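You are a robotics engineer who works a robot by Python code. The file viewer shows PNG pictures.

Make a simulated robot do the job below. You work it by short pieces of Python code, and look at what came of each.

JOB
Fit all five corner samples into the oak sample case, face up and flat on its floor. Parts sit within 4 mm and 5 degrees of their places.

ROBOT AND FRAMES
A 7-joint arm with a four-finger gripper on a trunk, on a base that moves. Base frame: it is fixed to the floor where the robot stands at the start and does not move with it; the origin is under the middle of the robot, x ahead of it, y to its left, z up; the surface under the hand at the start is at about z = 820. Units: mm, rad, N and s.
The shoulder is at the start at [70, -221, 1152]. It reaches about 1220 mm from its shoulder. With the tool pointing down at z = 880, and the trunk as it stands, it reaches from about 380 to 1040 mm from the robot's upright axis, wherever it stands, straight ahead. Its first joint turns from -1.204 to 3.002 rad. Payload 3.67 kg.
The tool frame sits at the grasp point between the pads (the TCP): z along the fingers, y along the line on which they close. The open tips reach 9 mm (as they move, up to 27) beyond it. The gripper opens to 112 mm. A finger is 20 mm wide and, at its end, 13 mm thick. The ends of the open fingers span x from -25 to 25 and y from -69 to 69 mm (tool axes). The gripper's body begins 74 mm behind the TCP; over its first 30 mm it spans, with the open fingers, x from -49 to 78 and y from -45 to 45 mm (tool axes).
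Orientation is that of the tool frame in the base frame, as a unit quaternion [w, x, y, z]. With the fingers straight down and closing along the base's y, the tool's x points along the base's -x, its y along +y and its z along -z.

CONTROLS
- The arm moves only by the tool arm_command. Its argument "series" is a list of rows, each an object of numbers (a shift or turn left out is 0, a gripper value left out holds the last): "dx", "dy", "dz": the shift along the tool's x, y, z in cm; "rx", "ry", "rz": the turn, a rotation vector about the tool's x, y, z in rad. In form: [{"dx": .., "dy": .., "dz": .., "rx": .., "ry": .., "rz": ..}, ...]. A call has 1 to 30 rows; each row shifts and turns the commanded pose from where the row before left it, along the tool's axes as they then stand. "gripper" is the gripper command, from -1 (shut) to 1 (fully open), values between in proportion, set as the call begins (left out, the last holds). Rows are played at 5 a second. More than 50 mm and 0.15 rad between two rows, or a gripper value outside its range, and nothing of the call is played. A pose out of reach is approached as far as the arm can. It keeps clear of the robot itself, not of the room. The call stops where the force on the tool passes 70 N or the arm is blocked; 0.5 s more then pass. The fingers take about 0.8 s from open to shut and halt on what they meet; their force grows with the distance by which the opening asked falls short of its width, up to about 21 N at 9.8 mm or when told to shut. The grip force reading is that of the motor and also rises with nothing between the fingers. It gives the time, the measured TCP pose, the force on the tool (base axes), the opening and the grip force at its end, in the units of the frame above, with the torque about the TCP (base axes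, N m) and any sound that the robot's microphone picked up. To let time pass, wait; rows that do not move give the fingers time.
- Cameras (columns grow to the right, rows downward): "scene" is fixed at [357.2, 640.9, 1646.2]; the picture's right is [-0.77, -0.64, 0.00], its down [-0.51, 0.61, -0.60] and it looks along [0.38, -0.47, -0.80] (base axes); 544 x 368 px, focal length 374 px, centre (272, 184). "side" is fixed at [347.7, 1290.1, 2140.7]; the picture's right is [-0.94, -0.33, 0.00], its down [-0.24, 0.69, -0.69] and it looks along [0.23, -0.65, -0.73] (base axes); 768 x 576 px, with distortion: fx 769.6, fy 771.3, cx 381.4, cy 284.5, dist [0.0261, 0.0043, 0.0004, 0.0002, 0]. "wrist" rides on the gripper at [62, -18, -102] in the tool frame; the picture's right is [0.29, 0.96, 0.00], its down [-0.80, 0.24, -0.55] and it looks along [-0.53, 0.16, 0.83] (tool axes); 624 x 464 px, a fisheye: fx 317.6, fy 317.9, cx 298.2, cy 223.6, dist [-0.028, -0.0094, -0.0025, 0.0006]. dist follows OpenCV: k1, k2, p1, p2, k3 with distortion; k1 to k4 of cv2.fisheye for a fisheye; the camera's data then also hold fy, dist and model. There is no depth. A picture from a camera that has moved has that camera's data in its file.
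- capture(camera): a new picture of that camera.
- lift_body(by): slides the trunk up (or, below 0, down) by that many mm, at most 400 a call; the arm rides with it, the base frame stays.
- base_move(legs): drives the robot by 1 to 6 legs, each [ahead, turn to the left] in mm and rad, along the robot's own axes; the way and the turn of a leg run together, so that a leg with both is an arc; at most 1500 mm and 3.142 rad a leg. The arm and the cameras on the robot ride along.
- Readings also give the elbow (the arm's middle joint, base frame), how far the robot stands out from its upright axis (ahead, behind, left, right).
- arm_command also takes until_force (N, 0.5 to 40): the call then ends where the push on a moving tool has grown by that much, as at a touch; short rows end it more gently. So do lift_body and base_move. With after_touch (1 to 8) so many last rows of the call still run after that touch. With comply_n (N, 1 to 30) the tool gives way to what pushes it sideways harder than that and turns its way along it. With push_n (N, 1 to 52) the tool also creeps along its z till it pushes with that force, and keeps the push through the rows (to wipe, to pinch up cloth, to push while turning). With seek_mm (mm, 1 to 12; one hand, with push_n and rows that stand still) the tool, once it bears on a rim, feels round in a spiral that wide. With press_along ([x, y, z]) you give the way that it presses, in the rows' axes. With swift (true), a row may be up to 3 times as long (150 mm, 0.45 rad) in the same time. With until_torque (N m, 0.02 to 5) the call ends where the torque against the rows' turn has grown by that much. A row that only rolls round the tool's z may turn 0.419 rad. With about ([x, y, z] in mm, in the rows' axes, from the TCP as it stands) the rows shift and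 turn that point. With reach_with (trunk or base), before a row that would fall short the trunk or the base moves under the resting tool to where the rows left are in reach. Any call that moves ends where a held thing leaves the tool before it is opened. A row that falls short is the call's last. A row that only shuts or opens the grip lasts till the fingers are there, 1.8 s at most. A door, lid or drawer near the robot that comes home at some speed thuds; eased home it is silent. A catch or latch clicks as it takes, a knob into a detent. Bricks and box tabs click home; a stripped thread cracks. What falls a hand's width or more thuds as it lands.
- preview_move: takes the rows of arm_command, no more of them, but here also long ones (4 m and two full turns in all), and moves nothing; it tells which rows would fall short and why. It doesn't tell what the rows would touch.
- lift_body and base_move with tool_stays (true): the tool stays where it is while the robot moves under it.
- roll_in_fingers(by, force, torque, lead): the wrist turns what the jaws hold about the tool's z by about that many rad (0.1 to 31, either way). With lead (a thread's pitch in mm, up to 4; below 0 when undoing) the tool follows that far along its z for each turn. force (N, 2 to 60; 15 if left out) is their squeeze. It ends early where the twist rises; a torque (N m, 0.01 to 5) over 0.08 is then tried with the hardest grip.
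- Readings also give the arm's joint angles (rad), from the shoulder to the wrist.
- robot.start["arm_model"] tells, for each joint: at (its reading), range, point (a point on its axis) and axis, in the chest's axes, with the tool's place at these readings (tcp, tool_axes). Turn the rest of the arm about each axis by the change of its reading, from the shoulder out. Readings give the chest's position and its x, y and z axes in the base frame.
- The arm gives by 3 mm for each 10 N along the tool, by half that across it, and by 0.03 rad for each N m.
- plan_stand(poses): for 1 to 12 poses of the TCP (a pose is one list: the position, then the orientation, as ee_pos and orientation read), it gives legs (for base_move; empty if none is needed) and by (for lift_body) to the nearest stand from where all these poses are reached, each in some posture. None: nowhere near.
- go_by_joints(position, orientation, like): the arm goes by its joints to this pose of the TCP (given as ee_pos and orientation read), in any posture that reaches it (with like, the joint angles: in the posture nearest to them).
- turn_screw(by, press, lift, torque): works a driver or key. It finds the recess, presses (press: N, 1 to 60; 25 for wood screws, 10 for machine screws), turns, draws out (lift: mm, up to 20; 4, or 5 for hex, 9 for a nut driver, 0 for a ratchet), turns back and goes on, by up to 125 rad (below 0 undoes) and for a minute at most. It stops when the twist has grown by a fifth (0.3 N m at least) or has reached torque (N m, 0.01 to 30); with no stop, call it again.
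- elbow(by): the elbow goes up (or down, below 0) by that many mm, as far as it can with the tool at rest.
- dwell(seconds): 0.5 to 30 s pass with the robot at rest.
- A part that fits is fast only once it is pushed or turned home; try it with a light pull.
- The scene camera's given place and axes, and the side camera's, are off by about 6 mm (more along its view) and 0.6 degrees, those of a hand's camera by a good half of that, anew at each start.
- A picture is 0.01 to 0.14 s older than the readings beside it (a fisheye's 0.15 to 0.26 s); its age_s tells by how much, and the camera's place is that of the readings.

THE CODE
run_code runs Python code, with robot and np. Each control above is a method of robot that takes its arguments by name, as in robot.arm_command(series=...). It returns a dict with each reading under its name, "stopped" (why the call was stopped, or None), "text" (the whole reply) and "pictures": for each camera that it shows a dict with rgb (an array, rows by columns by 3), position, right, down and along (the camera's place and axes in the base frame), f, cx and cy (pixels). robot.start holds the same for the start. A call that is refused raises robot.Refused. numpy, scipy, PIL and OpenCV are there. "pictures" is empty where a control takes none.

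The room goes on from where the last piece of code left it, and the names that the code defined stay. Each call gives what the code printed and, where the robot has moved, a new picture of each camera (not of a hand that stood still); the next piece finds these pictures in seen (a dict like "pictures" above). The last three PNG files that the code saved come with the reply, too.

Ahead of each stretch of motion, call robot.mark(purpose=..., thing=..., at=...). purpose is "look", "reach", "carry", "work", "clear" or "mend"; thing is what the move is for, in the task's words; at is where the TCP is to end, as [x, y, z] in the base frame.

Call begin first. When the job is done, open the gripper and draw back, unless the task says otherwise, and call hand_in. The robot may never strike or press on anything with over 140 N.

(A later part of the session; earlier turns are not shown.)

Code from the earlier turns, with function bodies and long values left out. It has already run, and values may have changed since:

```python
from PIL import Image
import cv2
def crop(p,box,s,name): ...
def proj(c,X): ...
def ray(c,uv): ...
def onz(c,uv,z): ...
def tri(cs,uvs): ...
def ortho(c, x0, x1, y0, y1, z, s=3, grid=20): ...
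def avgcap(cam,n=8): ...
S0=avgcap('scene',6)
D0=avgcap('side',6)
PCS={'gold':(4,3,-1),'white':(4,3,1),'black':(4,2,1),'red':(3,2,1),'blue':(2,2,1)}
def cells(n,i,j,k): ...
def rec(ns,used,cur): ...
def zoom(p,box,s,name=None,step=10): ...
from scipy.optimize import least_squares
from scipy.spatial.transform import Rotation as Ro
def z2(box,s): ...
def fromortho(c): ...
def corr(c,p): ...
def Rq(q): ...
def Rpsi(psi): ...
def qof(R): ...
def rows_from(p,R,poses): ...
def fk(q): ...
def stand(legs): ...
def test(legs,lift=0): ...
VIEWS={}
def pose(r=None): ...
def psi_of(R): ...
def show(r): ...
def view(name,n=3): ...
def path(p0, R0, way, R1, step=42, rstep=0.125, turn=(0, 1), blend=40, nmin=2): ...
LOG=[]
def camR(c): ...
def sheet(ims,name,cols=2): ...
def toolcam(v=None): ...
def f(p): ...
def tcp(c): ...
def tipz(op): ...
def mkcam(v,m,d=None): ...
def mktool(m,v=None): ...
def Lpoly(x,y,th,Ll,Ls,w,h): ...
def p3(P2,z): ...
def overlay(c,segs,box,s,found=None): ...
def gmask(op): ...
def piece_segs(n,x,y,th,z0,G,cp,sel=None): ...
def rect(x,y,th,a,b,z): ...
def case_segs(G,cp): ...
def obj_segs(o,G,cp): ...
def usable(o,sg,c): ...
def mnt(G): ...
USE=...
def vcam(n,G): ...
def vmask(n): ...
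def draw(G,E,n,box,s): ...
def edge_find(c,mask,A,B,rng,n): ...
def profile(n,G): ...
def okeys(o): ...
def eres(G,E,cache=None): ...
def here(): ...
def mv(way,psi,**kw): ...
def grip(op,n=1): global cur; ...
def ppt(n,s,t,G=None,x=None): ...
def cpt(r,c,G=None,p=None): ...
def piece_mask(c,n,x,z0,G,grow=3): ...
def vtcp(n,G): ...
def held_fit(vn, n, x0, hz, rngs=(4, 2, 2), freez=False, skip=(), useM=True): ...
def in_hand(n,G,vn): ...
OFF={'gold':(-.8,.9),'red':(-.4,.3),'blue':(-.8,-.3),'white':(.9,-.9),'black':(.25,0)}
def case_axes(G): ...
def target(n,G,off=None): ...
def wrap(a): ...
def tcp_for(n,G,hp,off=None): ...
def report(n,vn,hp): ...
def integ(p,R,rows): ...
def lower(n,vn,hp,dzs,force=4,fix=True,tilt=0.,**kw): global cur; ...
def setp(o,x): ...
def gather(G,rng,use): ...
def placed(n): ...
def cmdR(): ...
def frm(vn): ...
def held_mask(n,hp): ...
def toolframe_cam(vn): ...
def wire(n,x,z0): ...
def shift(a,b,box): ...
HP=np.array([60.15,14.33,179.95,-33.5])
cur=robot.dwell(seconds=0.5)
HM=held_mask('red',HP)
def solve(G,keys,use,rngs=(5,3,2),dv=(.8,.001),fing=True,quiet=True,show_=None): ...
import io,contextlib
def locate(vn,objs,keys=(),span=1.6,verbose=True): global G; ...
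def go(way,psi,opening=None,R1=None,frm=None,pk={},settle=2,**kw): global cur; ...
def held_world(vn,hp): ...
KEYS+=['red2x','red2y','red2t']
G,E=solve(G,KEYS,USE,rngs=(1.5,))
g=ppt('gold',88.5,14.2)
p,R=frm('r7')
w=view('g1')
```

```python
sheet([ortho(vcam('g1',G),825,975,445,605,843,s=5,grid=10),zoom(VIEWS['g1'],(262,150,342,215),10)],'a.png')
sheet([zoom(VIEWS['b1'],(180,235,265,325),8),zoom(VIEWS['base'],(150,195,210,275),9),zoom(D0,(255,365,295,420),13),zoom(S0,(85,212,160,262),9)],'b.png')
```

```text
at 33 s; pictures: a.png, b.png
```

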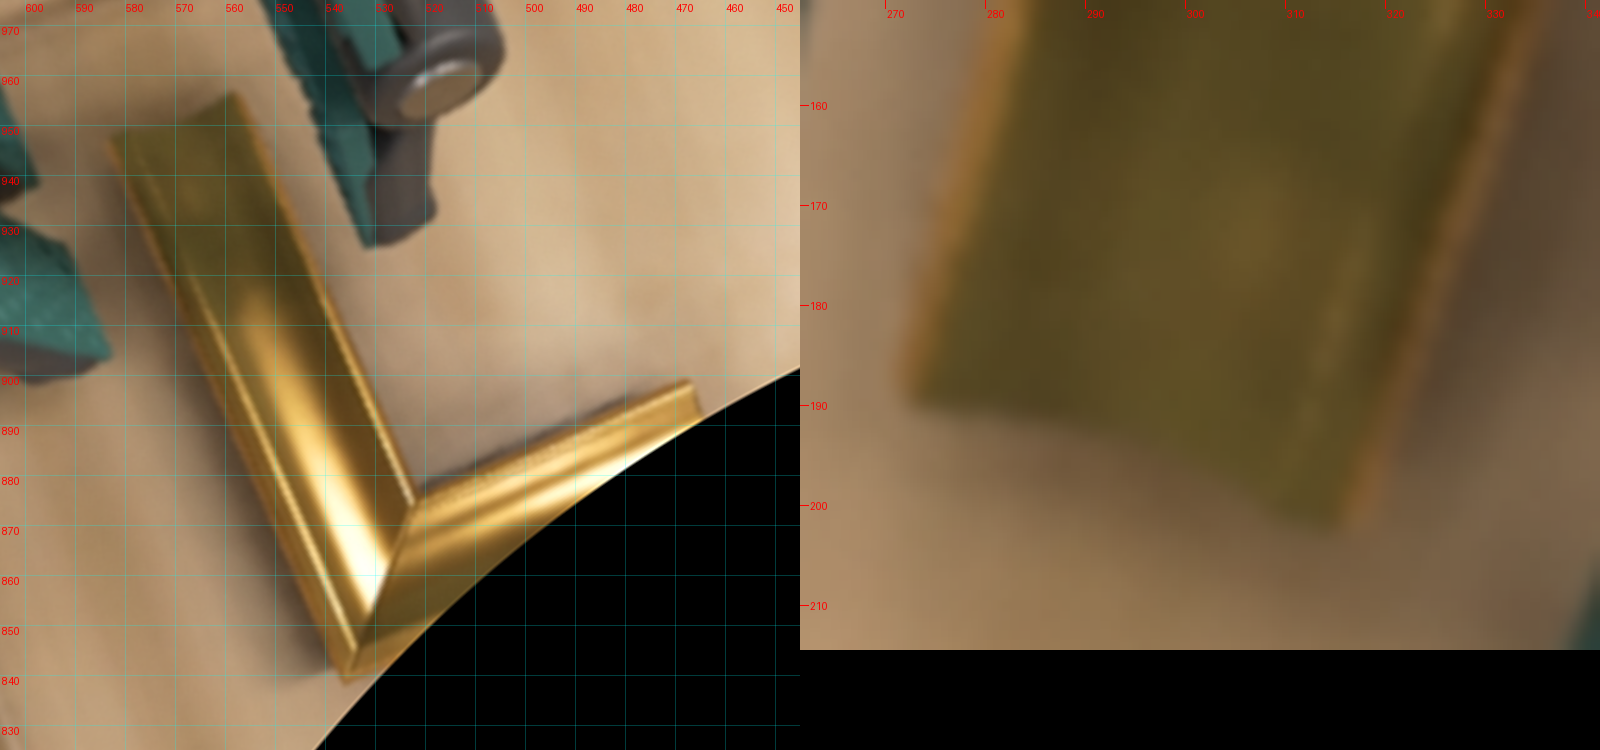

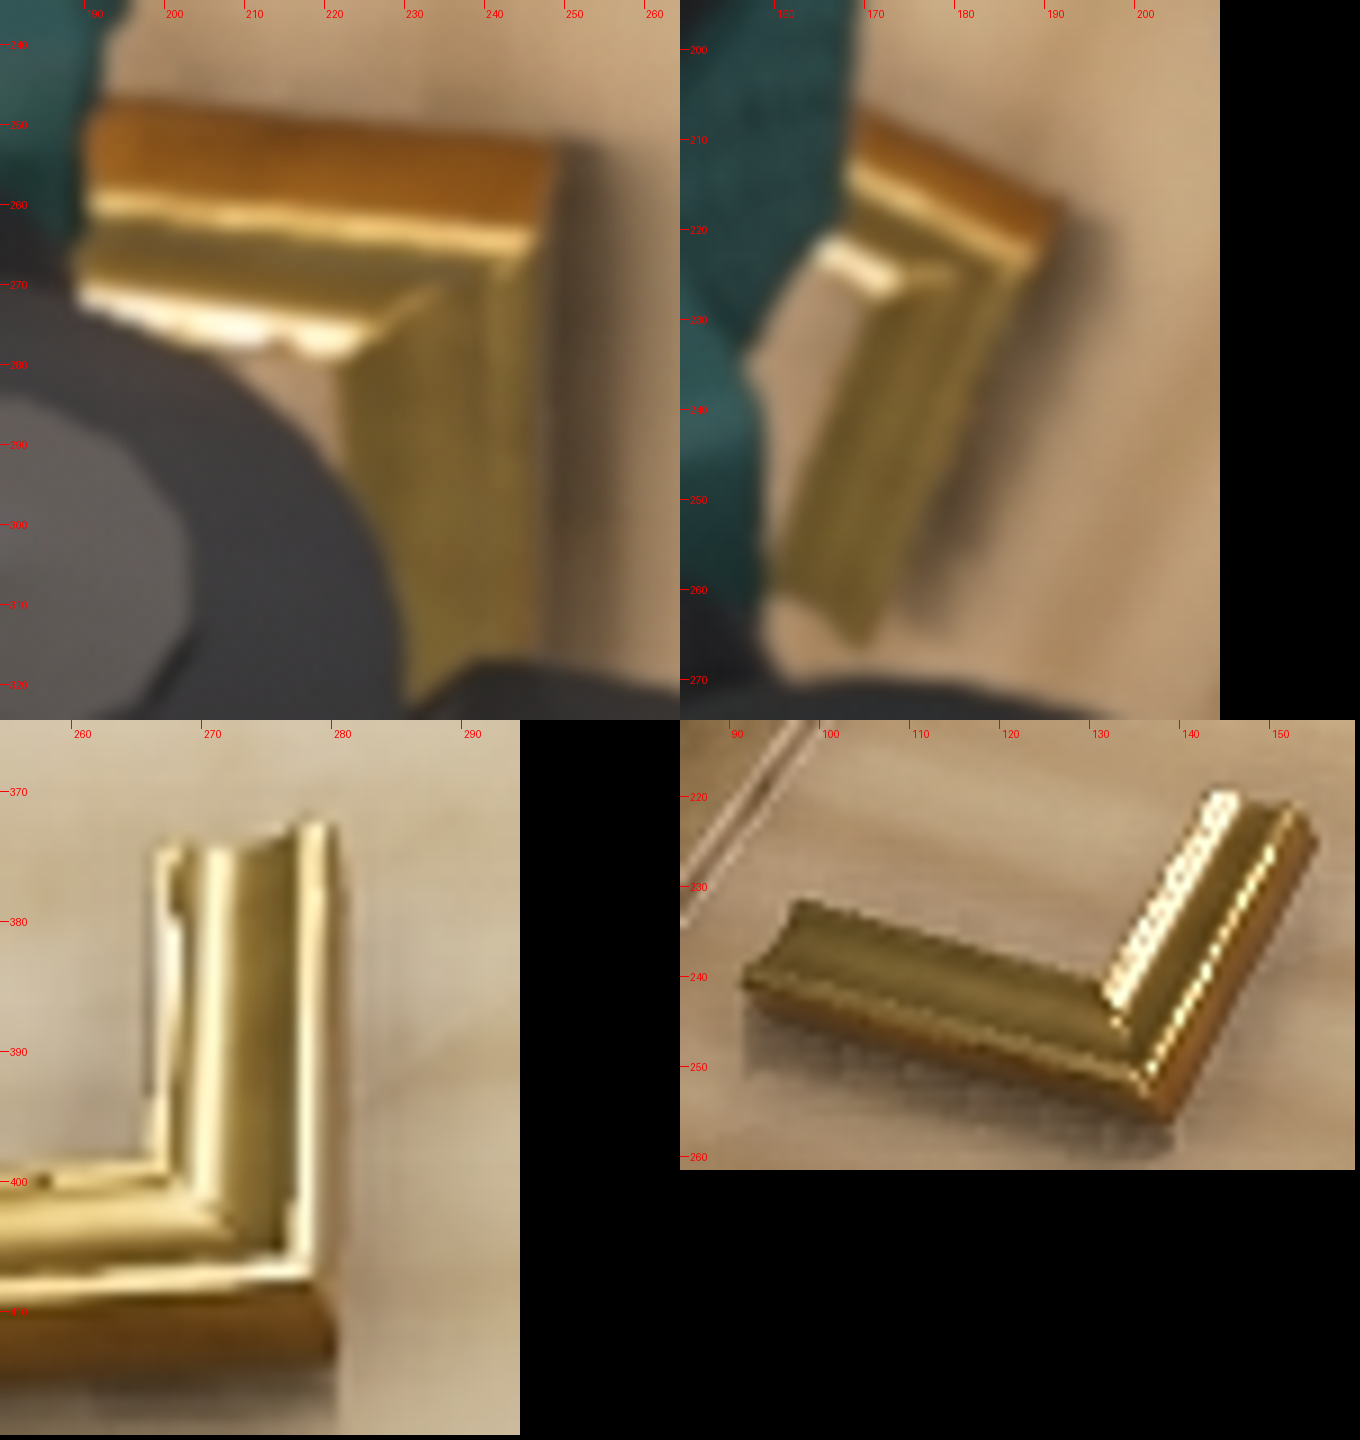

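```python
_prof=profile
def profile(n,G):
    if n=='gold':
        s=np.linspace(0,1,25);H=G['H']; return s,np.interp(s,[0,.04,.125,.21,.35,.55,.75,.92,.96,1],[H-2.5,H-.8,H,H-1.2,H-4.5,H-6,H-5.3,H-3.3,H-3.3,H-4.3])
    return _prof(n,G)
setp('gold',(838.8,536.3,23.8)); KEYS+=['goldx','goldy','goldt']
for vn in('b1','b2','base'): USE[vn]=USE[vn]+['gold']
locate('g1',['gold','paper'],keys=['goldx','goldy','goldt'],span=.5)
G,E=solve(G,KEYS,USE,rngs=(2,1.5)); print(in_hand('gold',G,'g1'))
sheet([overlay(vcam('g1',G),wire('gold',[G['goldx'],G['goldy'],G['goldt']],G['z0']),(195,0,395,215),4,[tuple(u) for e in E if e[0]=='g1' for u in e[4]]),overlay(vcam('b1',G),wire('gold',[G['goldx'],G['goldy'],G['goldt']],G['z0']),(180,235,265,325),8)],'a.png')
```

```text
[(np.float64(49.9), [-0.9, 0.4, 1.8]), (np.float64(46.3), [-0.9, 0.5, 1.6]), (np.float64(45.8), [-0.9, 0.5, 1.6]), (np.float64(41.3), [-0.9, 0.6, 1.4]), (np.float64(32.0), [-0.9, 0.6, 1.4])]
H=22.18 reed=2.58 dome=4.99 w=28.49 pitch=30.10 z0=824.02 cx=761.23 cy=-11.65 cth=12.34 ca=124.25 cb=184.17 wall=11.21 zr=852.32 zf=838.70 bluex=713.19 bluey=544.55 bluet=-81.27 whitex=690.64 whitey=538.09 whitet=187.84 blackx=658.20 blacky=357.87 blackt=-82.54 redx=925.75 redy=358.37 redt=208.07 mx=-0.87 my=-2.99 mz=-0.38 mrx=-0.0039 mry=0.0084 mrz=0.0052 bev=5.16 blue2x=709.80 blue2y=-55.22 blue2t=283.38 red2x=766.54 red2y=-40.08 red2t=102.17 goldx=838.53 goldy=537.27 goldt=23.99
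r7 78 med 0.18 [ 0.942  0.233 -0.068 -0.022 -0.105  0.138]
g1 61 med 0.15 [-0.912  0.025  1.309  0.787  0.538 -0.512]
[-92.208  15.96    1.18  -80.079]
at 33 s; pictures: a.png
```

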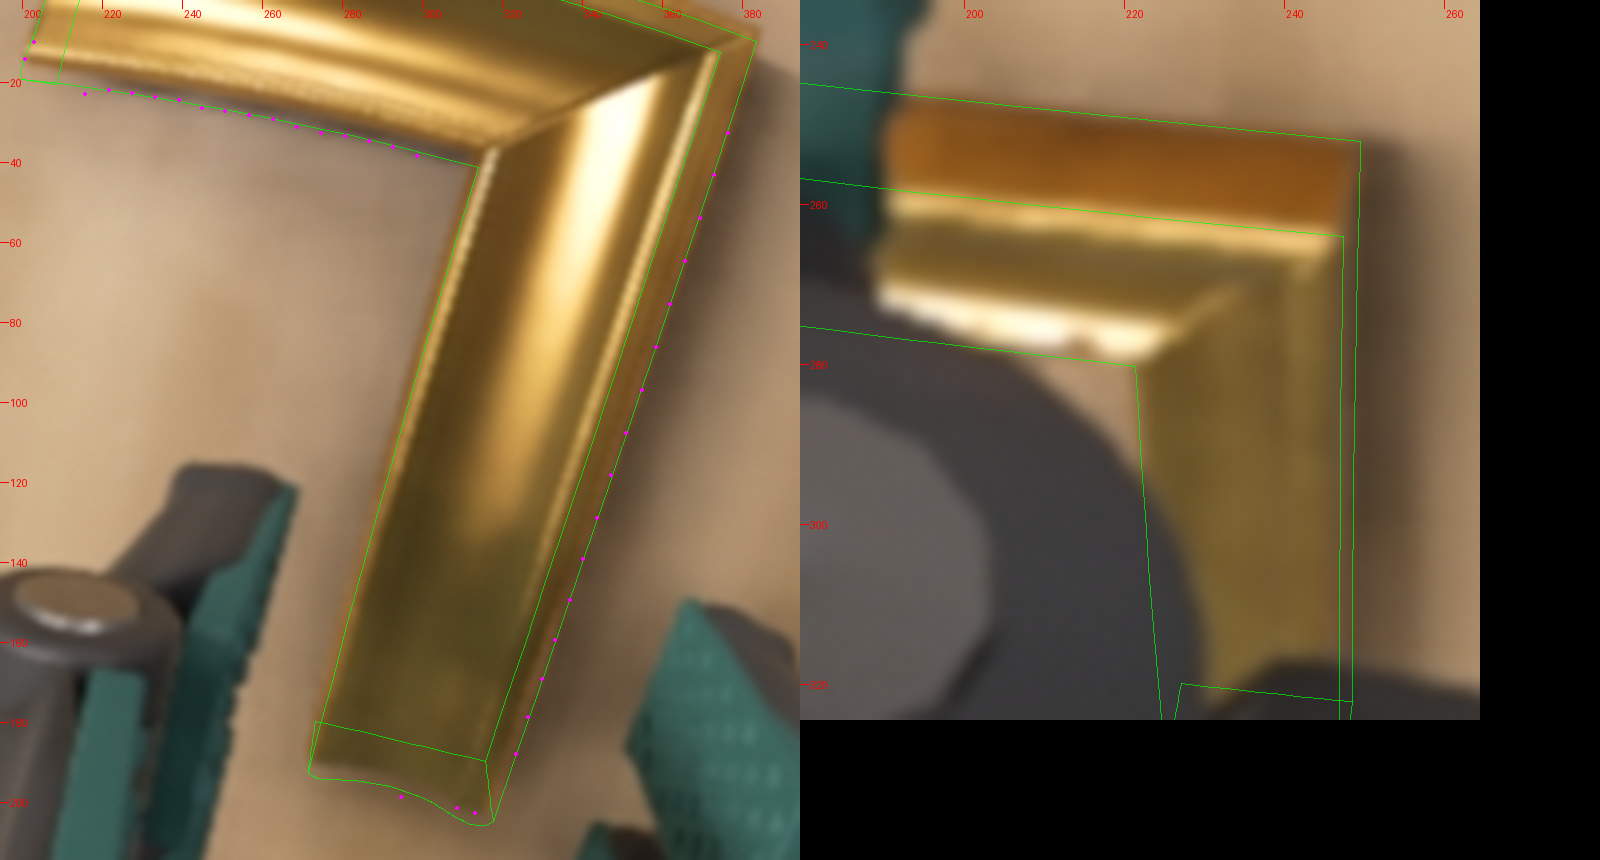

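```python
for vn in('b1','b2','base'): USE[vn].remove('gold')
USE['g1']=['paper']; KEYS=[k for k in KEYS if not k.startswith('gold')]
G,E=solve(G,KEYS,USE,rngs=(2,1.5))
def ptfit(vn,n,x0,hz,pp,hs=20):
    c=toolframe_cam(vn)
    def f(y): return np.r_[np.concatenate([proj(c,np.r_[ppt(n,s,t,x=tuple(y[:3])),y[3]+z])-uv for s,t,z,uv in pp]),(y[3]-hz)/hs]
    o=least_squares(f,np.r_[x0,hz]); print(o.x.round(2),o.fun.round(1)); return o.x
w_=G['w'];Ll=3*G['pitch']+w_;Ls=2*G['pitch']+w_
h=in_hand('gold',G,'g1'); print(h)
x=ptfit('g1','gold',h[:3],h[3],[(0,0,19.7,(384.6,7.3)),(w_,w_,17.9,(315.3,36.2)),(Ll,w_,17.9,(271.3,189.5)),(Ll,0,19.7,(317,201.5)),(w_,Ls,17.9,(201,14.7))],hs=1)
setp('gold',held_world('g1',x)); print(G['goldx'],G['goldy'],G['goldt'])
overlay(toolframe_cam('g1'),wire('gold',x[:3],x[3]),(195,0,395,215),5).save('a.png')
```

```text
H=22.18 reed=2.56 dome=5.09 w=28.42 pitch=30.09 z0=824.33 cx=761.12 cy=-11.59 cth=12.36 ca=124.14 cb=184.03 wall=11.20 zr=852.47 zf=838.85 bluex=712.93 bluey=544.04 bluet=-81.30 whitex=690.38 whitey=537.61 whitet=187.85 blackx=658.02 blacky=357.55 blackt=-82.50 redx=925.21 redy=358.14 redt=208.07 mx=-0.92 my=-3.05 mz=-0.38 mrx=-0.0041 mry=0.0086 mrz=0.0048 bev=5.17 blue2x=709.76 blue2y=-55.32 blue2t=283.48 red2x=766.47 red2y=-40.00 red2t=102.20
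r7 78 med 0.2 [ 0.879  0.236 -0.037  0.034 -0.118  0.119]
g1 25 med 0.09 [-0.442  0.409  0.896  0.909  0.6    0.143]
[-92.779  15.84    1.142 -79.359]
[-94.24  15.95   0.75 -79.85] [ 0.4 -0.7 -0.2  1.  -0.3 -0.3  0.4  0.4 -0.2 -0.4 -0.5]
837.1435687831502 536.8053515555138 23.60518050859854
at 33 s; pictures: a.png
```

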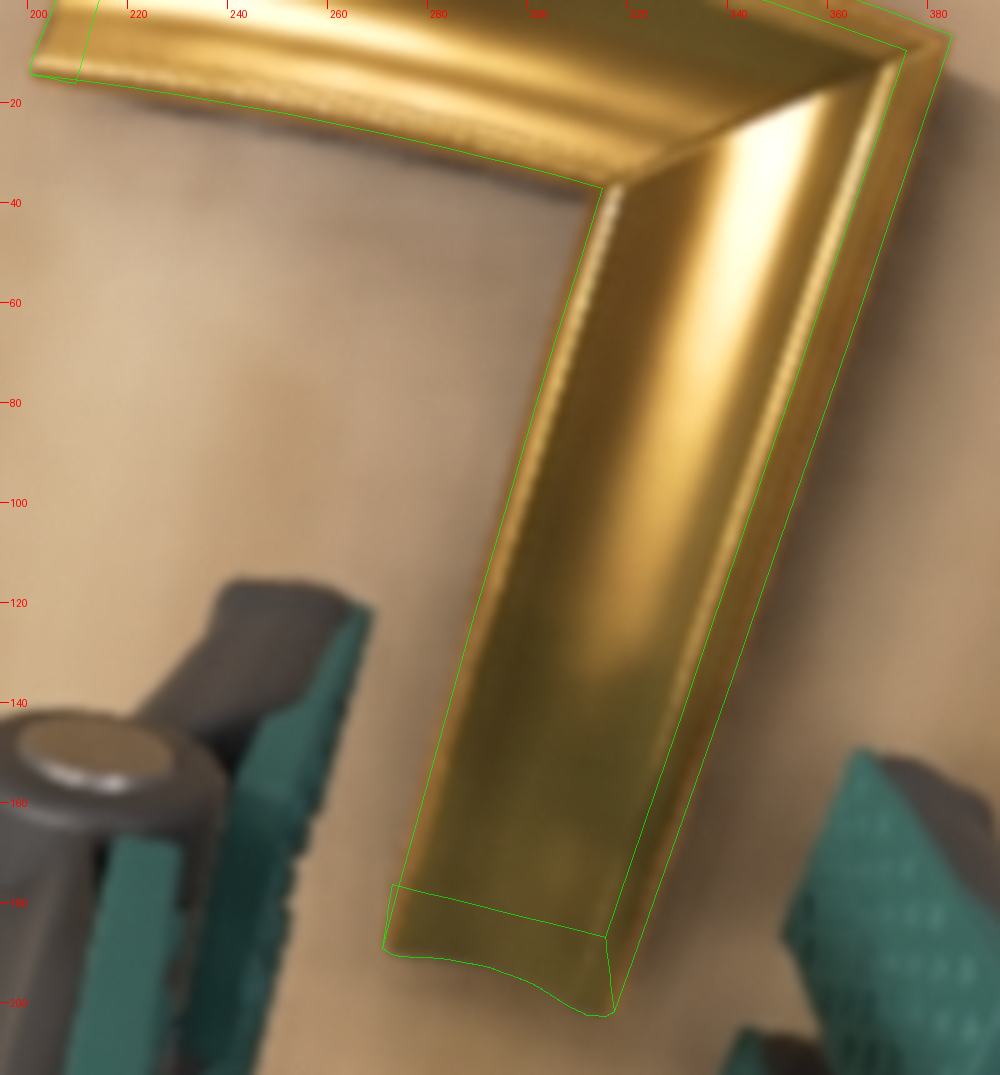

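```python
g=ppt('gold',88.5,14.2); p,R=frm('g1'); z=p[2]+x[3]+39.1; print(g,z)
go([[g[0],g[1],882],[g[0],g[1],z]],G['goldt'],frm=(p,R),pk=dict(step=20,turn=(0,.6),blend=10),settle=0)
print(here()[0])
grip(0); w=view('g2')
overlay(toolframe_cam('g2'),wire('gold',[-88.5,14.3,0],-39),(170,0,420,250),4).save('a.png')
```

```text
[923.925 559.232] 862.9155580308598
t 34.6 pos [925.4 561.2 863.1] psi 23.65 z [-0.002  0.002 -1.   ] F [-1.1, 0.9, -0.3] T [0.02, 0.0, 0.01] open 43.2 grip 0.1 stop None q [1.955, -0.066, 0.157, 0.958, -0.14, -1.0, 0.454]
[924.429 561.288 863.044]
t 35.5 pos [923.8 561.  861.8] psi 23.65 z [-0.     0.002 -1.   ] F [-0.5, -0.3, -0.1] T [0.01, -0.04, -0.01] open 29.0 grip 21.3 stop None q [1.957, -0.068, 0.157, 0.962, -0.14, -0.998, 0.454]
g2 cam in tool [  62.355  -17.88  -104.961] [-0.531  0.162  0.831] [ 0.289  0.957 -0.002]
at 36 s; pictures: scene, wrist, side, a.png
```

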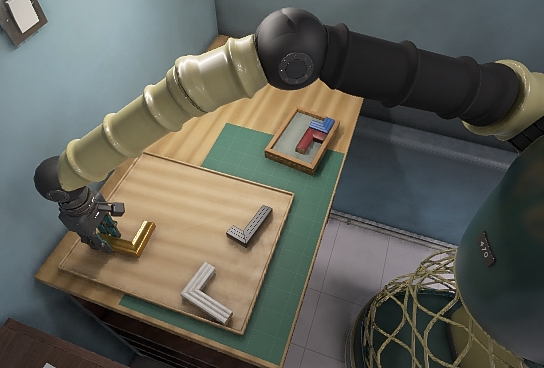

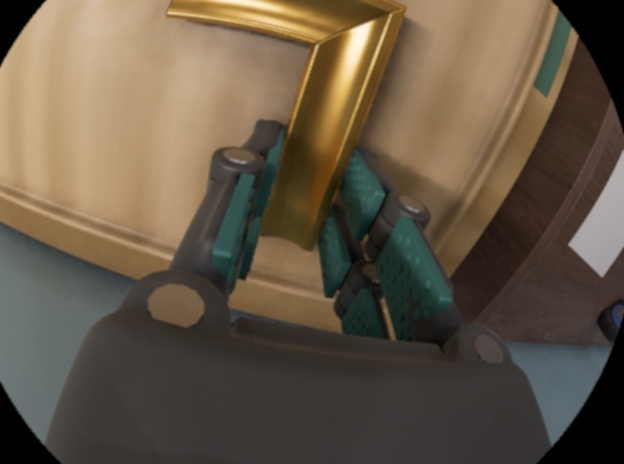

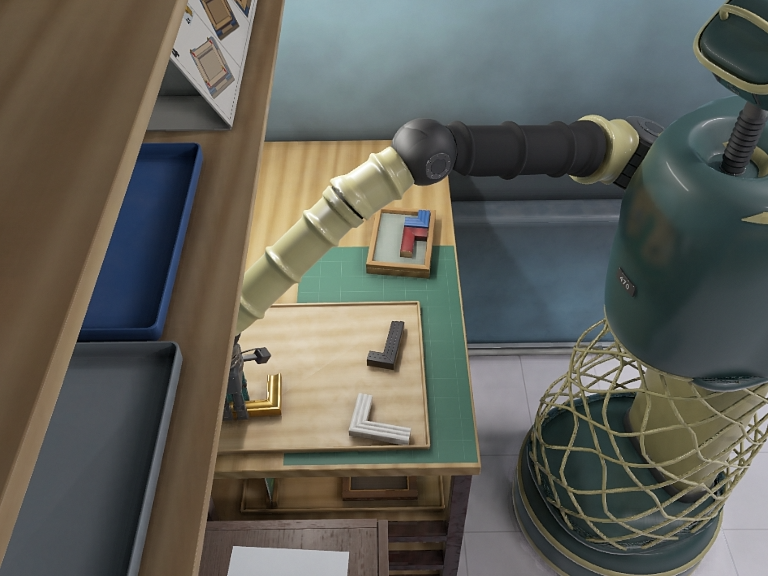

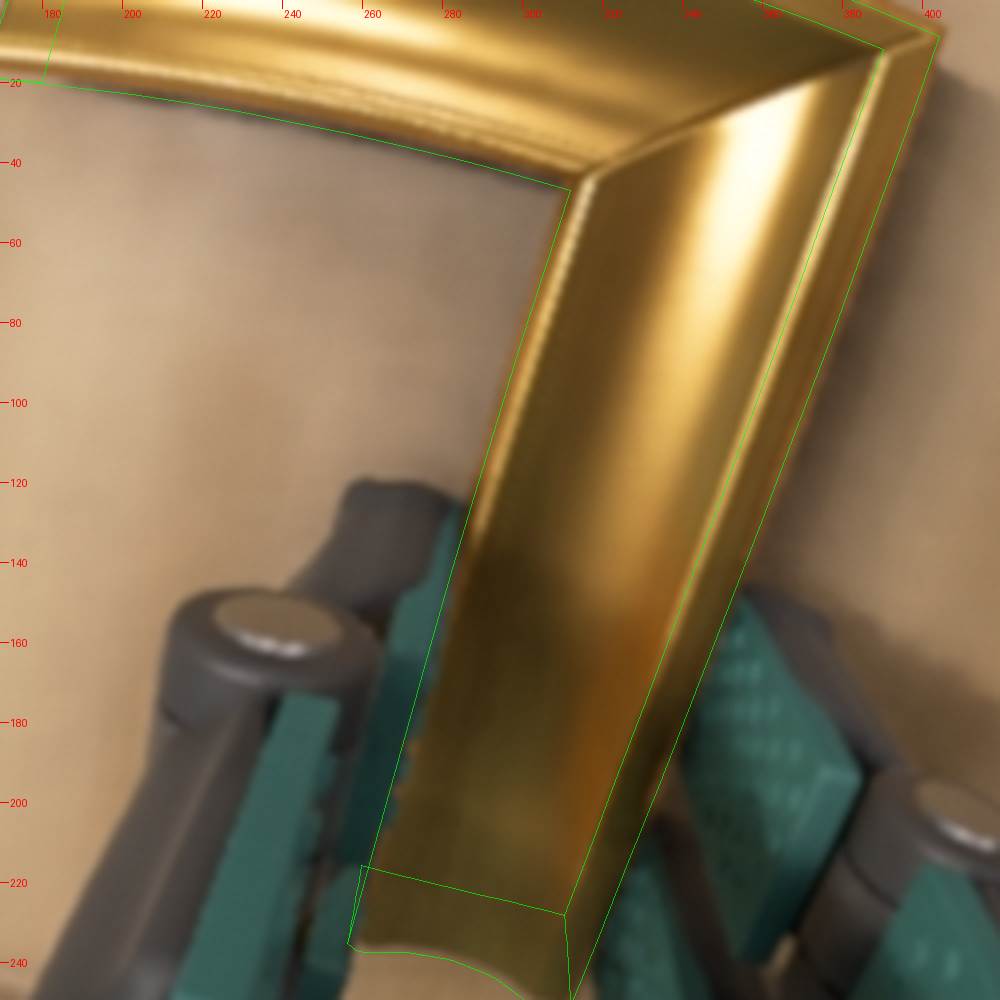

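```python
x=ptfit('g2','gold',[-89,14.3,0],-38.7,[(0,0,19.7,(405.3,7.3)),(w_,w_,17.9,(311.5,44.3)),(Ll,w_,17.9,(257,235.3)),(w_,Ls,17.9,(166,16))],hs=.7)
HP=np.array([x[0],14.35,0,x[3]])
OFF['gold']=(-.6,1.0)
xy,psi=tcp_for('gold',G,HP); print(xy,psi)
robot.mark(purpose='carry',thing='gold corner sample',at=[xy[0],xy[1],882])
p,R=frm('g2')
go([[p[0],p[1],930],[xy[0]+7,xy[1]+22,930],[xy[0],xy[1],907]],psi,frm=(p,R),pk=dict(turn=(.1,.9),blend=45,step=38))
w=view('g3'); Image.fromarray(w['rgb']).resize((1248,928),Image.BICUBIC).save('b.png')
sheet([overlay(toolframe_cam(v),wire('gold',HP[:3],HP[3]),(155,0,415,260),3) for v in('g2','g3')],'a.png')
```

```text
[-89.35  14.29  -0.09 -38.63] [ 0.  -0.5  1.1  0.6 -0.6 -0.9 -0.6  0.6  0.1]
[773.568  69.022] 12.35541075002098
t 39.6 pos [771.5  68.2 906.1] psi 12.29 z [ 0.002 -0.002 -1.   ] F [-0.6, 0.1, -0.4] T [0.06, 0.0, 0.02] open 29.0 grip 20.4 stop None q [2.609, 0.262, -0.243, 2.211, -0.279, -0.361, 0.377]
g3 cam in tool [  62.469  -17.694 -103.472] [-0.531  0.159  0.832] [ 0.286  0.958 -0.001]
at 40 s; pictures: scene, wrist, side, b.png, a.png
```

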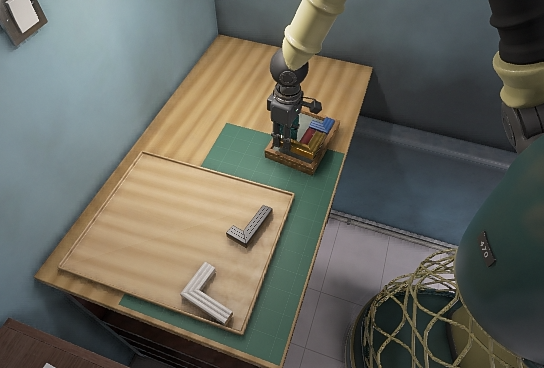

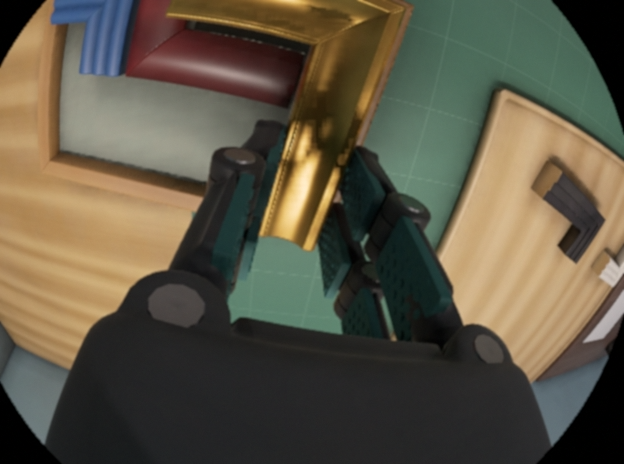

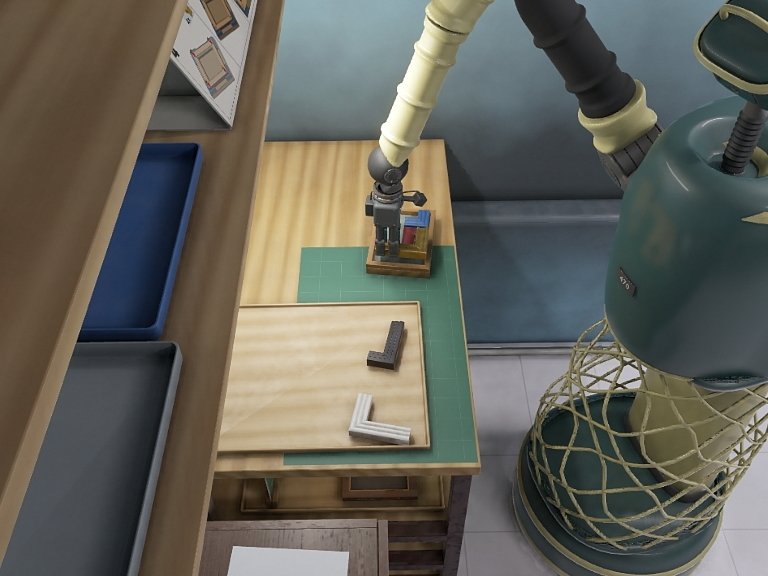

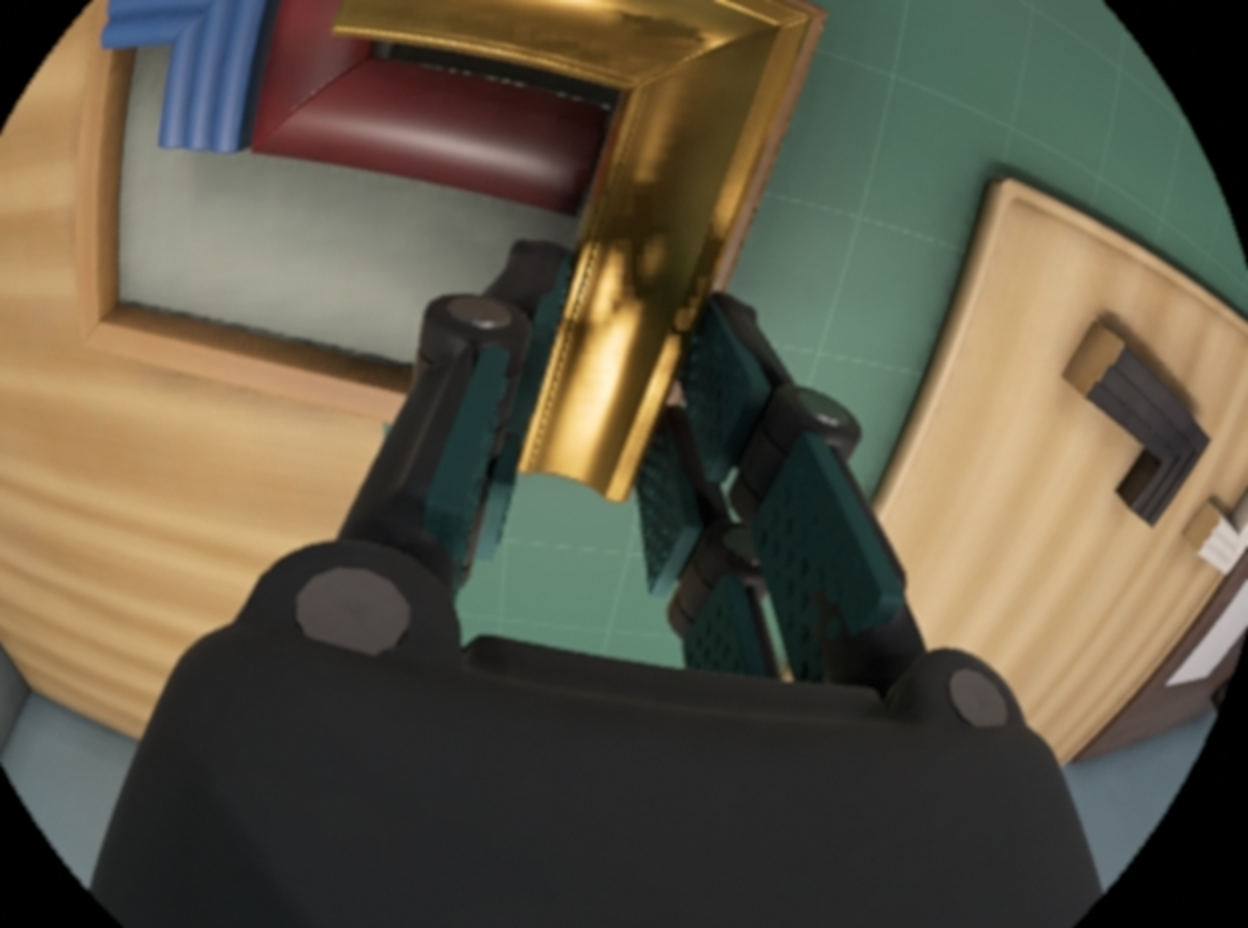

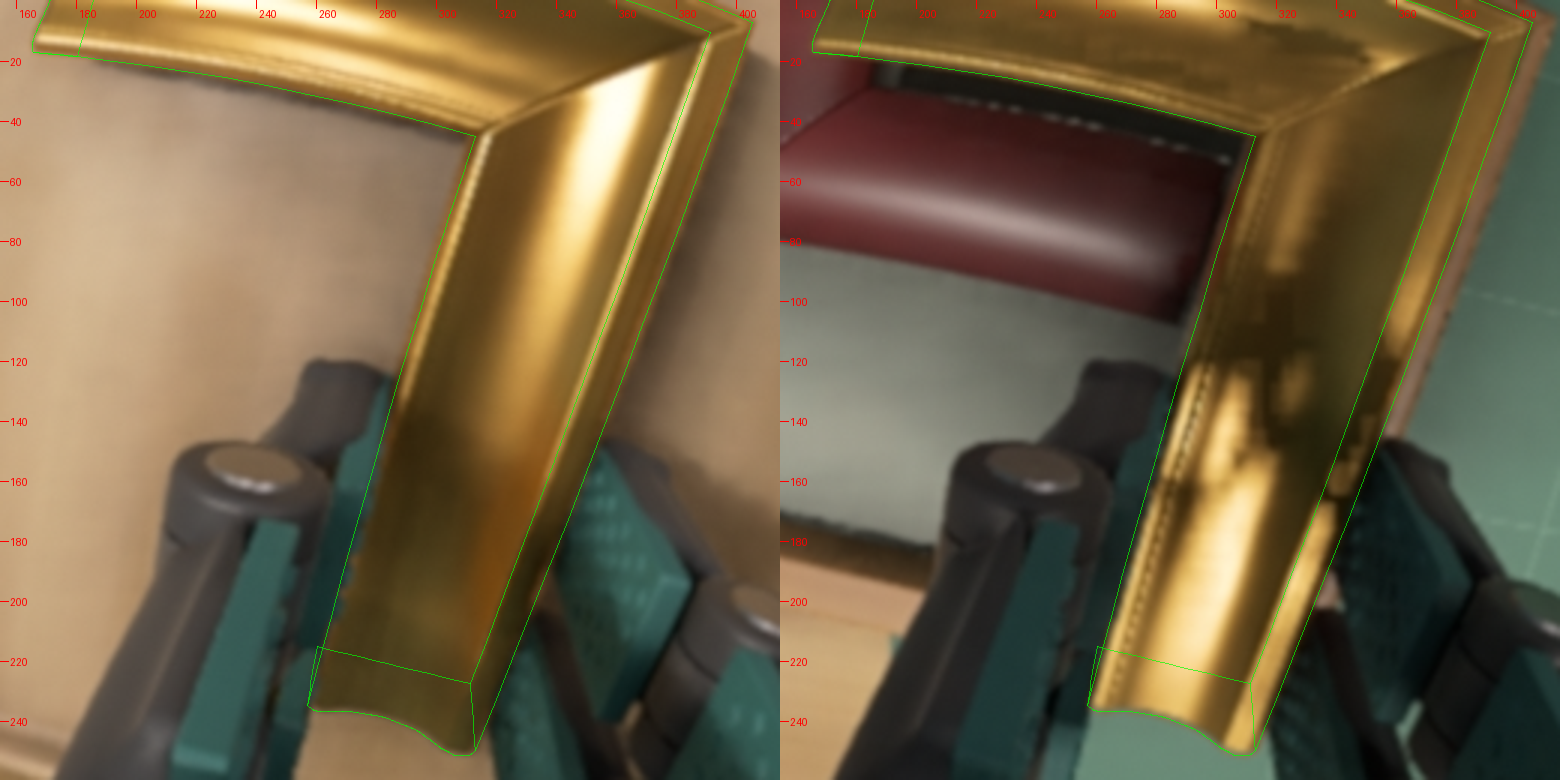

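```python
HM=held_mask('gold',HP); VIEWS['g3']['extra']=HM
locate('g3',['case','blue2','red2','black']); G,E=solve(G,KEYS,USE,rngs=(2,1.5)); placed('red');placed('blue'); report('gold','g3',HP)
draw(G,E,'g3',(20,0,440,230),3).save('a.png')
from shapely.geometry import Polygon
```

```text
[(np.float64(115.5), [-0.1, -0.3, 0.6]), (np.float64(114.5), [-0.1, -0.3, 0.5]), (np.float64(112.7), [-0.0, -0.4, 0.5]), (np.float64(102.8), [0.1, -0.3, 0.6]), (np.float64(72.5), [-0.0, 0.8, -0.2])]
H=22.15 reed=2.18 dome=5.10 w=28.32 pitch=30.13 z0=824.21 cx=761.28 cy=-11.51 cth=12.43 ca=124.42 cb=184.02 wall=11.22 zr=852.29 zf=838.74 bluex=712.85 bluey=544.07 bluet=-81.36 whitex=690.21 whitey=537.60 whitet=187.84 blackx=657.97 blacky=357.47 blackt=-82.48 redx=925.18 redy=358.08 redt=208.09 mx=-1.01 my=-3.11 mz=-0.44 mrx=-0.0044 mry=0.0095 mrz=0.0047 bev=5.05 blue2x=709.61 blue2y=-55.03 blue2t=282.99 red2x=766.54 red2y=-40.04 red2t=102.13
g1 25 med 0.09 [-0.47   0.39   0.871  0.878  0.591  0.17 ]
g3 170 med 0.19 [ 0.056 -0.233  0.411 -0.009  0.35   0.115]
red off e1 [-0.1  0.4  0.4  0.1  0.1 -0.1] e2 [0.2 0.2 0.4 0.4 0.5 0.5] ang -0.30
blue off e1 [-0.5  0.1  0.1 -0.2 -0.2 -0.5] e2 [-0.3 -0.3 -0.1 -0.1  0.2  0.2] ang 0.55
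err e1 -3.06 e2 -0.97 psi -0.22  bottom above rim 15.26 floor 28.81 tilt [ 0.002 -0.002] tcp [770.749  67.63  906.176]
Traceback (most recent call last):
  File "code41", line 5, in <module>
    from shapely.geometry import Polygon
ModuleNotFoundError: No module named 'shapely'
at 40 s; pictures: a.png
```

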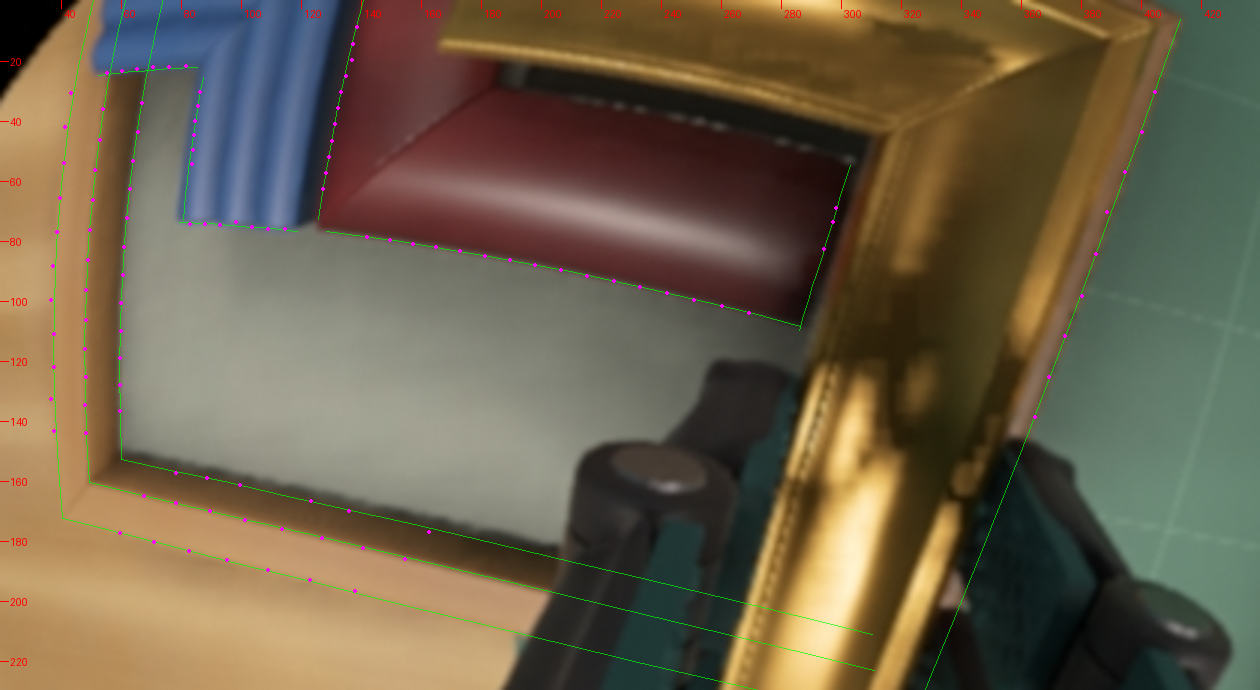

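```python
def poly(n,x):
    L,S,h=PCS[n]; w=G['w']; return Lpoly(x[0],x[1],x[2],(L-1)*G['pitch']+w,(S-1)*G['pitch']+w,w,h)
def gaps(n,x):
    Pn=poly(n,x); ring=np.concatenate([np.linspace(Pn[i],Pn[(i+1)%6],60,endpoint=False) for i in range(6)]); out={}
    for o in PCS:
        if o!=n and o+'2x' in G:
            Q=poly(o,(G[o+'2x'],G[o+'2y'],G[o+'2t'])).astype(np.float32); out[o]=round(min(-cv2.pointPolygonTest(Q,(float(a),float(b)),True) for a,b in ring),2)
    e1,e2=case_axes(G); d=Pn-[G['cx'],G['cy']]
    out.update(front=G['ca']/2+(d@e1).min(),back=G['ca']/2-(d@e1).max(),left=G['cb']/2-(d@e2).max(),right=G['cb']/2+(d@e2).min())
    print('gaps',{k:round(float(v),2) for k,v in out.items() if v<8})
OFF['gold']=(-.65,.95); gaps('gold',target('gold',G))
def nudge(n,vn,hp,dz):
    global cur
    p,R=vtcp(vn,G); xy,psi=tcp_for(n,G,hp); b=p+R@np.diag([-1.,1,-1])@[0,0,hp[3]]; d=np.r_[xy-b[:2],0]
    R1=Ro.from_euler('z',wrap(psi-psi_of(R)),degrees=True).as_matrix()@R
    rows=rows_from(p,R,[(p+d-[0,0,dz*.4],R1),(p+d-[0,0,dz],R1)])+[dict(dx=0.)]*2
    cur=robot.arm_command(series=rows,until_force=4); show(cur); LOG.append((rows,{},None))
nudge('gold','g3',HP,10)
w=view('g4'); w['extra']=HM
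locate('g4',['case','blue2','red2','black']); G,E=solve(G,KEYS,USE,rngs=(2,1.5)); placed('red');placed('blue'); report('gold','g4',HP); gaps('gold',held_world('g4',HP))
draw(G,E,'g4',(20,0,440,230),3).save('a.png')
```

```text
gaps {'red': 2.22, 'front': 2.2, 'back': 3.5, 'left': 1.57}
t 40.5 pos [774.5  72.4 896.7] psi 12.29 z [ 0.002 -0.002 -1.   ] F [-0.5, -0.1, -0.8] T [0.01, 0.0, 0.04] open 29.0 grip 21.0 stop None q [2.587, 0.264, -0.236, 2.201, -0.278, -0.349, 0.379]
g4 cam in tool [  61.399  -19.36  -103.367] [-0.531  0.161  0.832] [ 0.287  0.958 -0.001]
[(np.float64(134.1), [-1.0, -0.6, 0.6]), (np.float64(133.6), [-1.0, -0.6, 0.6]), (np.float64(108.3), [-1.0, -0.5, 0.6]), (np.float64(93.6), [-0.3, -0.3, 0.7]), (np.float64(85.1), [1.3, 0.2, 0.8])]
H=22.08 reed=2.14 dome=5.15 w=28.36 pitch=30.16 z0=824.13 cx=761.42 cy=-11.39 cth=12.46 ca=124.56 cb=184.04 wall=11.23 zr=852.17 zf=838.66 bluex=712.80 bluey=544.17 bluet=-81.37 whitex=690.18 whitey=537.69 whitet=187.85 blackx=657.90 blacky=357.42 blackt=-82.45 redx=925.30 redy=358.10 redt=208.08 mx=-1.04 my=-3.10 mz=-0.50 mrx=-0.0043 mry=0.0099 mrz=0.0046 bev=4.99 blue2x=709.75 blue2y=-54.82 blue2t=282.74 red2x=766.79 red2y=-40.02 red2t=102.20
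g3 170 med 0.2 [ 0.222 -0.123  0.27  -0.094  0.233  0.477]
g4 182 med 0.23 [-0.823 -0.492  0.47   0.09   0.334 -0.345]
red off e1 [-0.   0.4  0.4  0.1  0.1 -0. ] e2 [0.1 0.1 0.3 0.3 0.4 0.4] ang -0.26
blue off e1 [-0.4 -0.1 -0.1 -0.3 -0.3 -0.4] e2 [-0.2 -0.2 -0.1 -0.1  0.1  0.1] ang 0.28
err e1 0.94 e2 0.80 psi -0.22  bottom above rim 5.98 floor 19.48 tilt [ 0.002 -0.001] tcp [774.258  70.308 896.769]
gaps {'red': 1.9, 'front': 2.87, 'back': 2.53, 'left': 0.36}
at 41 s; pictures: scene, wrist, side, a.png
```

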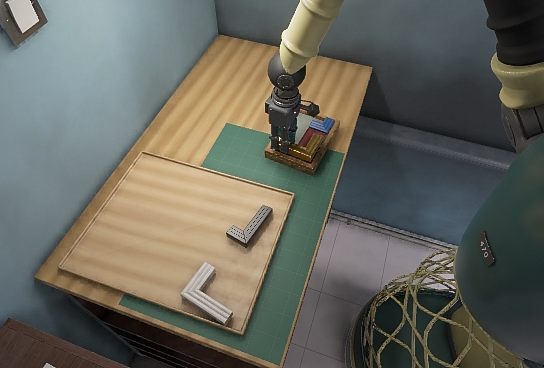

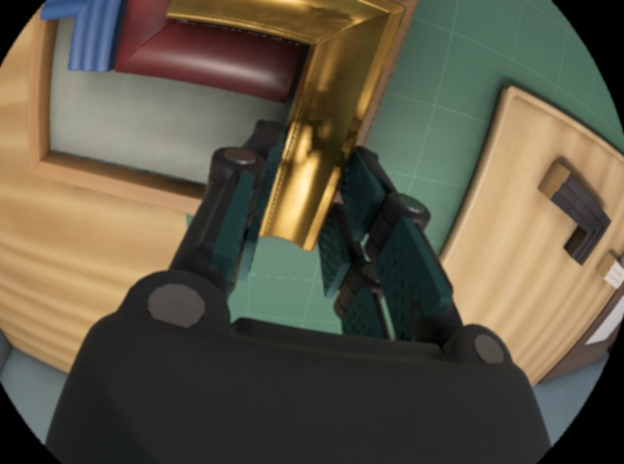

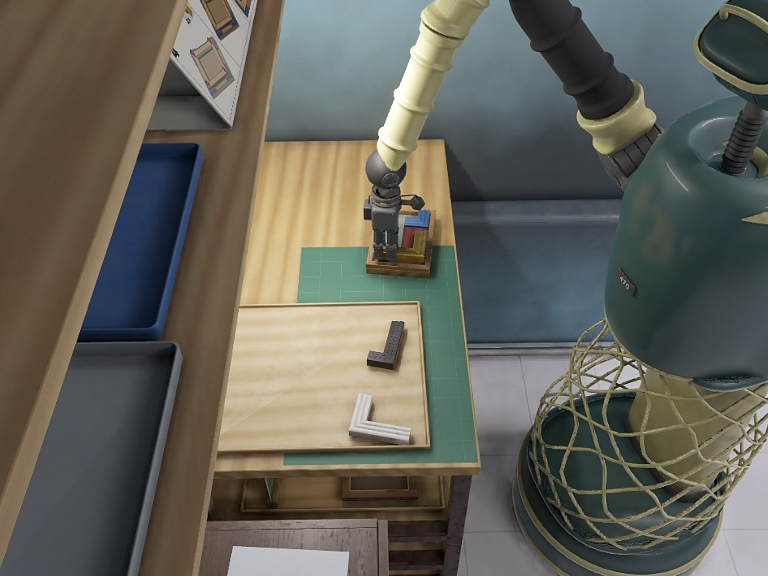

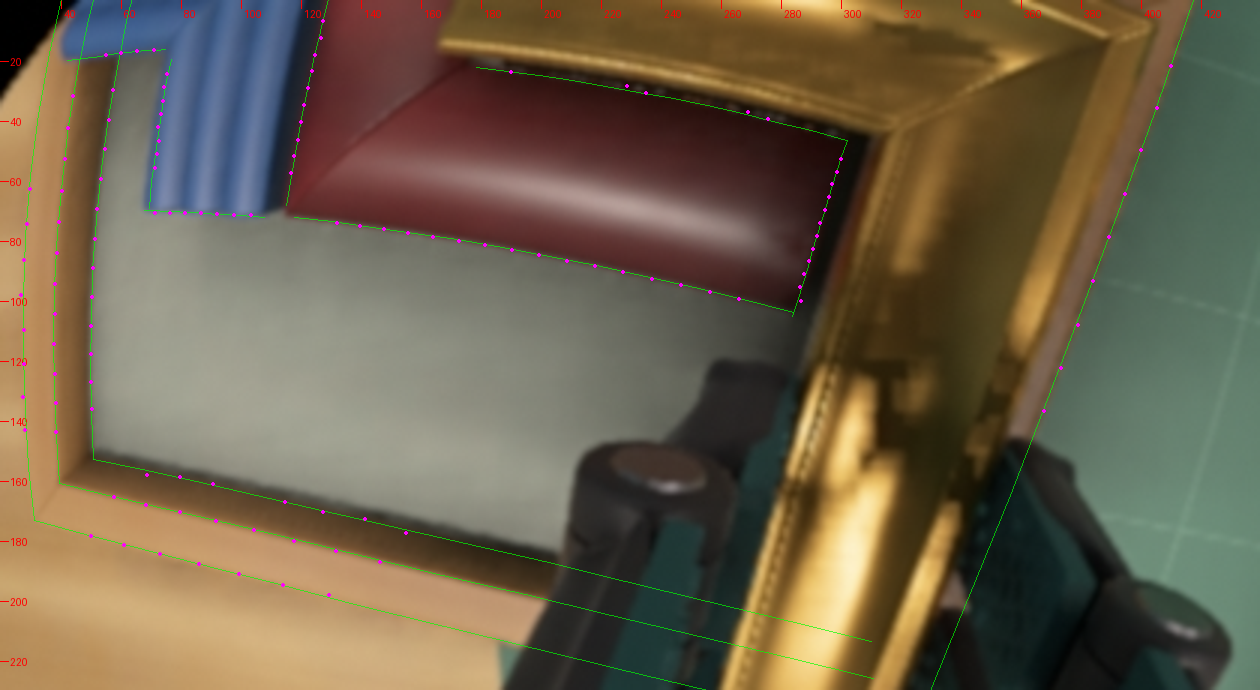

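```python
def lower(n,vn,hp,dzs,force=3,gain=.75,settle=2,**kw):
    global cur
    p,R=vtcp(vn,G); xy,psi=tcp_for(n,G,hp); b=p+R@np.diag([-1.,1,-1])@[0,0,hp[3]]
    d=np.r_[xy-b[:2],0]*gain; R1=Ro.from_euler('z',wrap(psi-psi_of(R)),degrees=True).as_matrix()@R
    rows=rows_from(p,R,[(p+d-[0,0,z],R1) for z in np.cumsum(dzs)])+[dict(dx=0.)]*settle
    cur=robot.arm_command(series=rows,until_force=force,**kw); show(cur); LOG.append((rows,kw,None))
lower('gold','g4',HP,[2,3.5,3.5,2.3,1.5,1.2])
w=view('g5'); w['extra']=HM
locate('g5',['case','blue2','red2','black'],verbose=False); G,E=solve(G,KEYS,USE,rngs=(1.5,)); placed('red');placed('blue'); report('gold','g5',HP); gaps('gold',held_world('g5',HP))
sheet([draw(G,E,'g5',(10,0,440,260),3),overlay(toolframe_cam('g5'),wire('gold',HP[:3],HP[3]),(10,0,440,260),3)],'a.png',cols=1)
```

```text
t 42.0 pos [775.5  70.2 887. ] psi 12.63 z [ 0.002  0.    -1.   ] F [-0.4, -1.3, 0.6] T [-0.01, -0.05, 0.02] open 29.0 grip 21.1 stop stopped in row 5: the force on the tool changed by as much as was asked; the commanded pose now lies on the row's line, as far along as the tool got q [2.567, 0.267, -0.236, 2.199, -0.283, -0.33, 0.372]
g5 cam in tool [  61.909  -16.541 -103.72 ] [-0.531  0.159  0.832] [0.289 0.957 0.002]
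H=22.07 reed=2.01 dome=5.12 w=28.25 pitch=30.19 z0=824.30 cx=761.44 cy=-11.13 cth=12.49 ca=124.62 cb=184.09 wall=11.21 zr=852.20 zf=838.72 bluex=712.76 bluey=544.17 bluet=-81.36 whitex=690.08 whitey=537.71 whitet=187.84 blackx=657.89 blacky=357.49 blackt=-82.40 redx=925.18 redy=358.19 redt=208.08 mx=-1.02 my=-3.15 mz=-0.55 mrx=-0.0045 mry=0.0100 mrz=0.0045 bev=4.98 blue2x=709.84 blue2y=-54.73 blue2t=282.81 red2x=766.80 red2y=-39.76 red2t=102.18
g4 177 med 0.19 [-0.824 -0.229  0.517  0.016  0.189 -0.212]
g5 157 med 0.19 [-0.16  -1.863 -0.359  0.018  0.065 -0.668]
red off e1 [0.  0.5 0.5 0.2 0.2 0. ] e2 [0.1 0.1 0.3 0.3 0.4 0.4] ang -0.31
blue off e1 [-0.4 -0.1 -0.1 -0.2 -0.2 -0.4] e2 [-0.2 -0.2 -0.1 -0.1  0.1  0.1] ang 0.32
err e1 1.28 e2 -0.78 psi 0.19  bottom above rim -4.27 floor 9.21 tilt [ 0.003 -0.002] tcp [774.861  69.193 886.557]
gaps {'red': 1.23, 'front': 3.48, 'back': 2.22, 'left': 2.17}
at 42 s; pictures: scene, wrist, side, a.png
```

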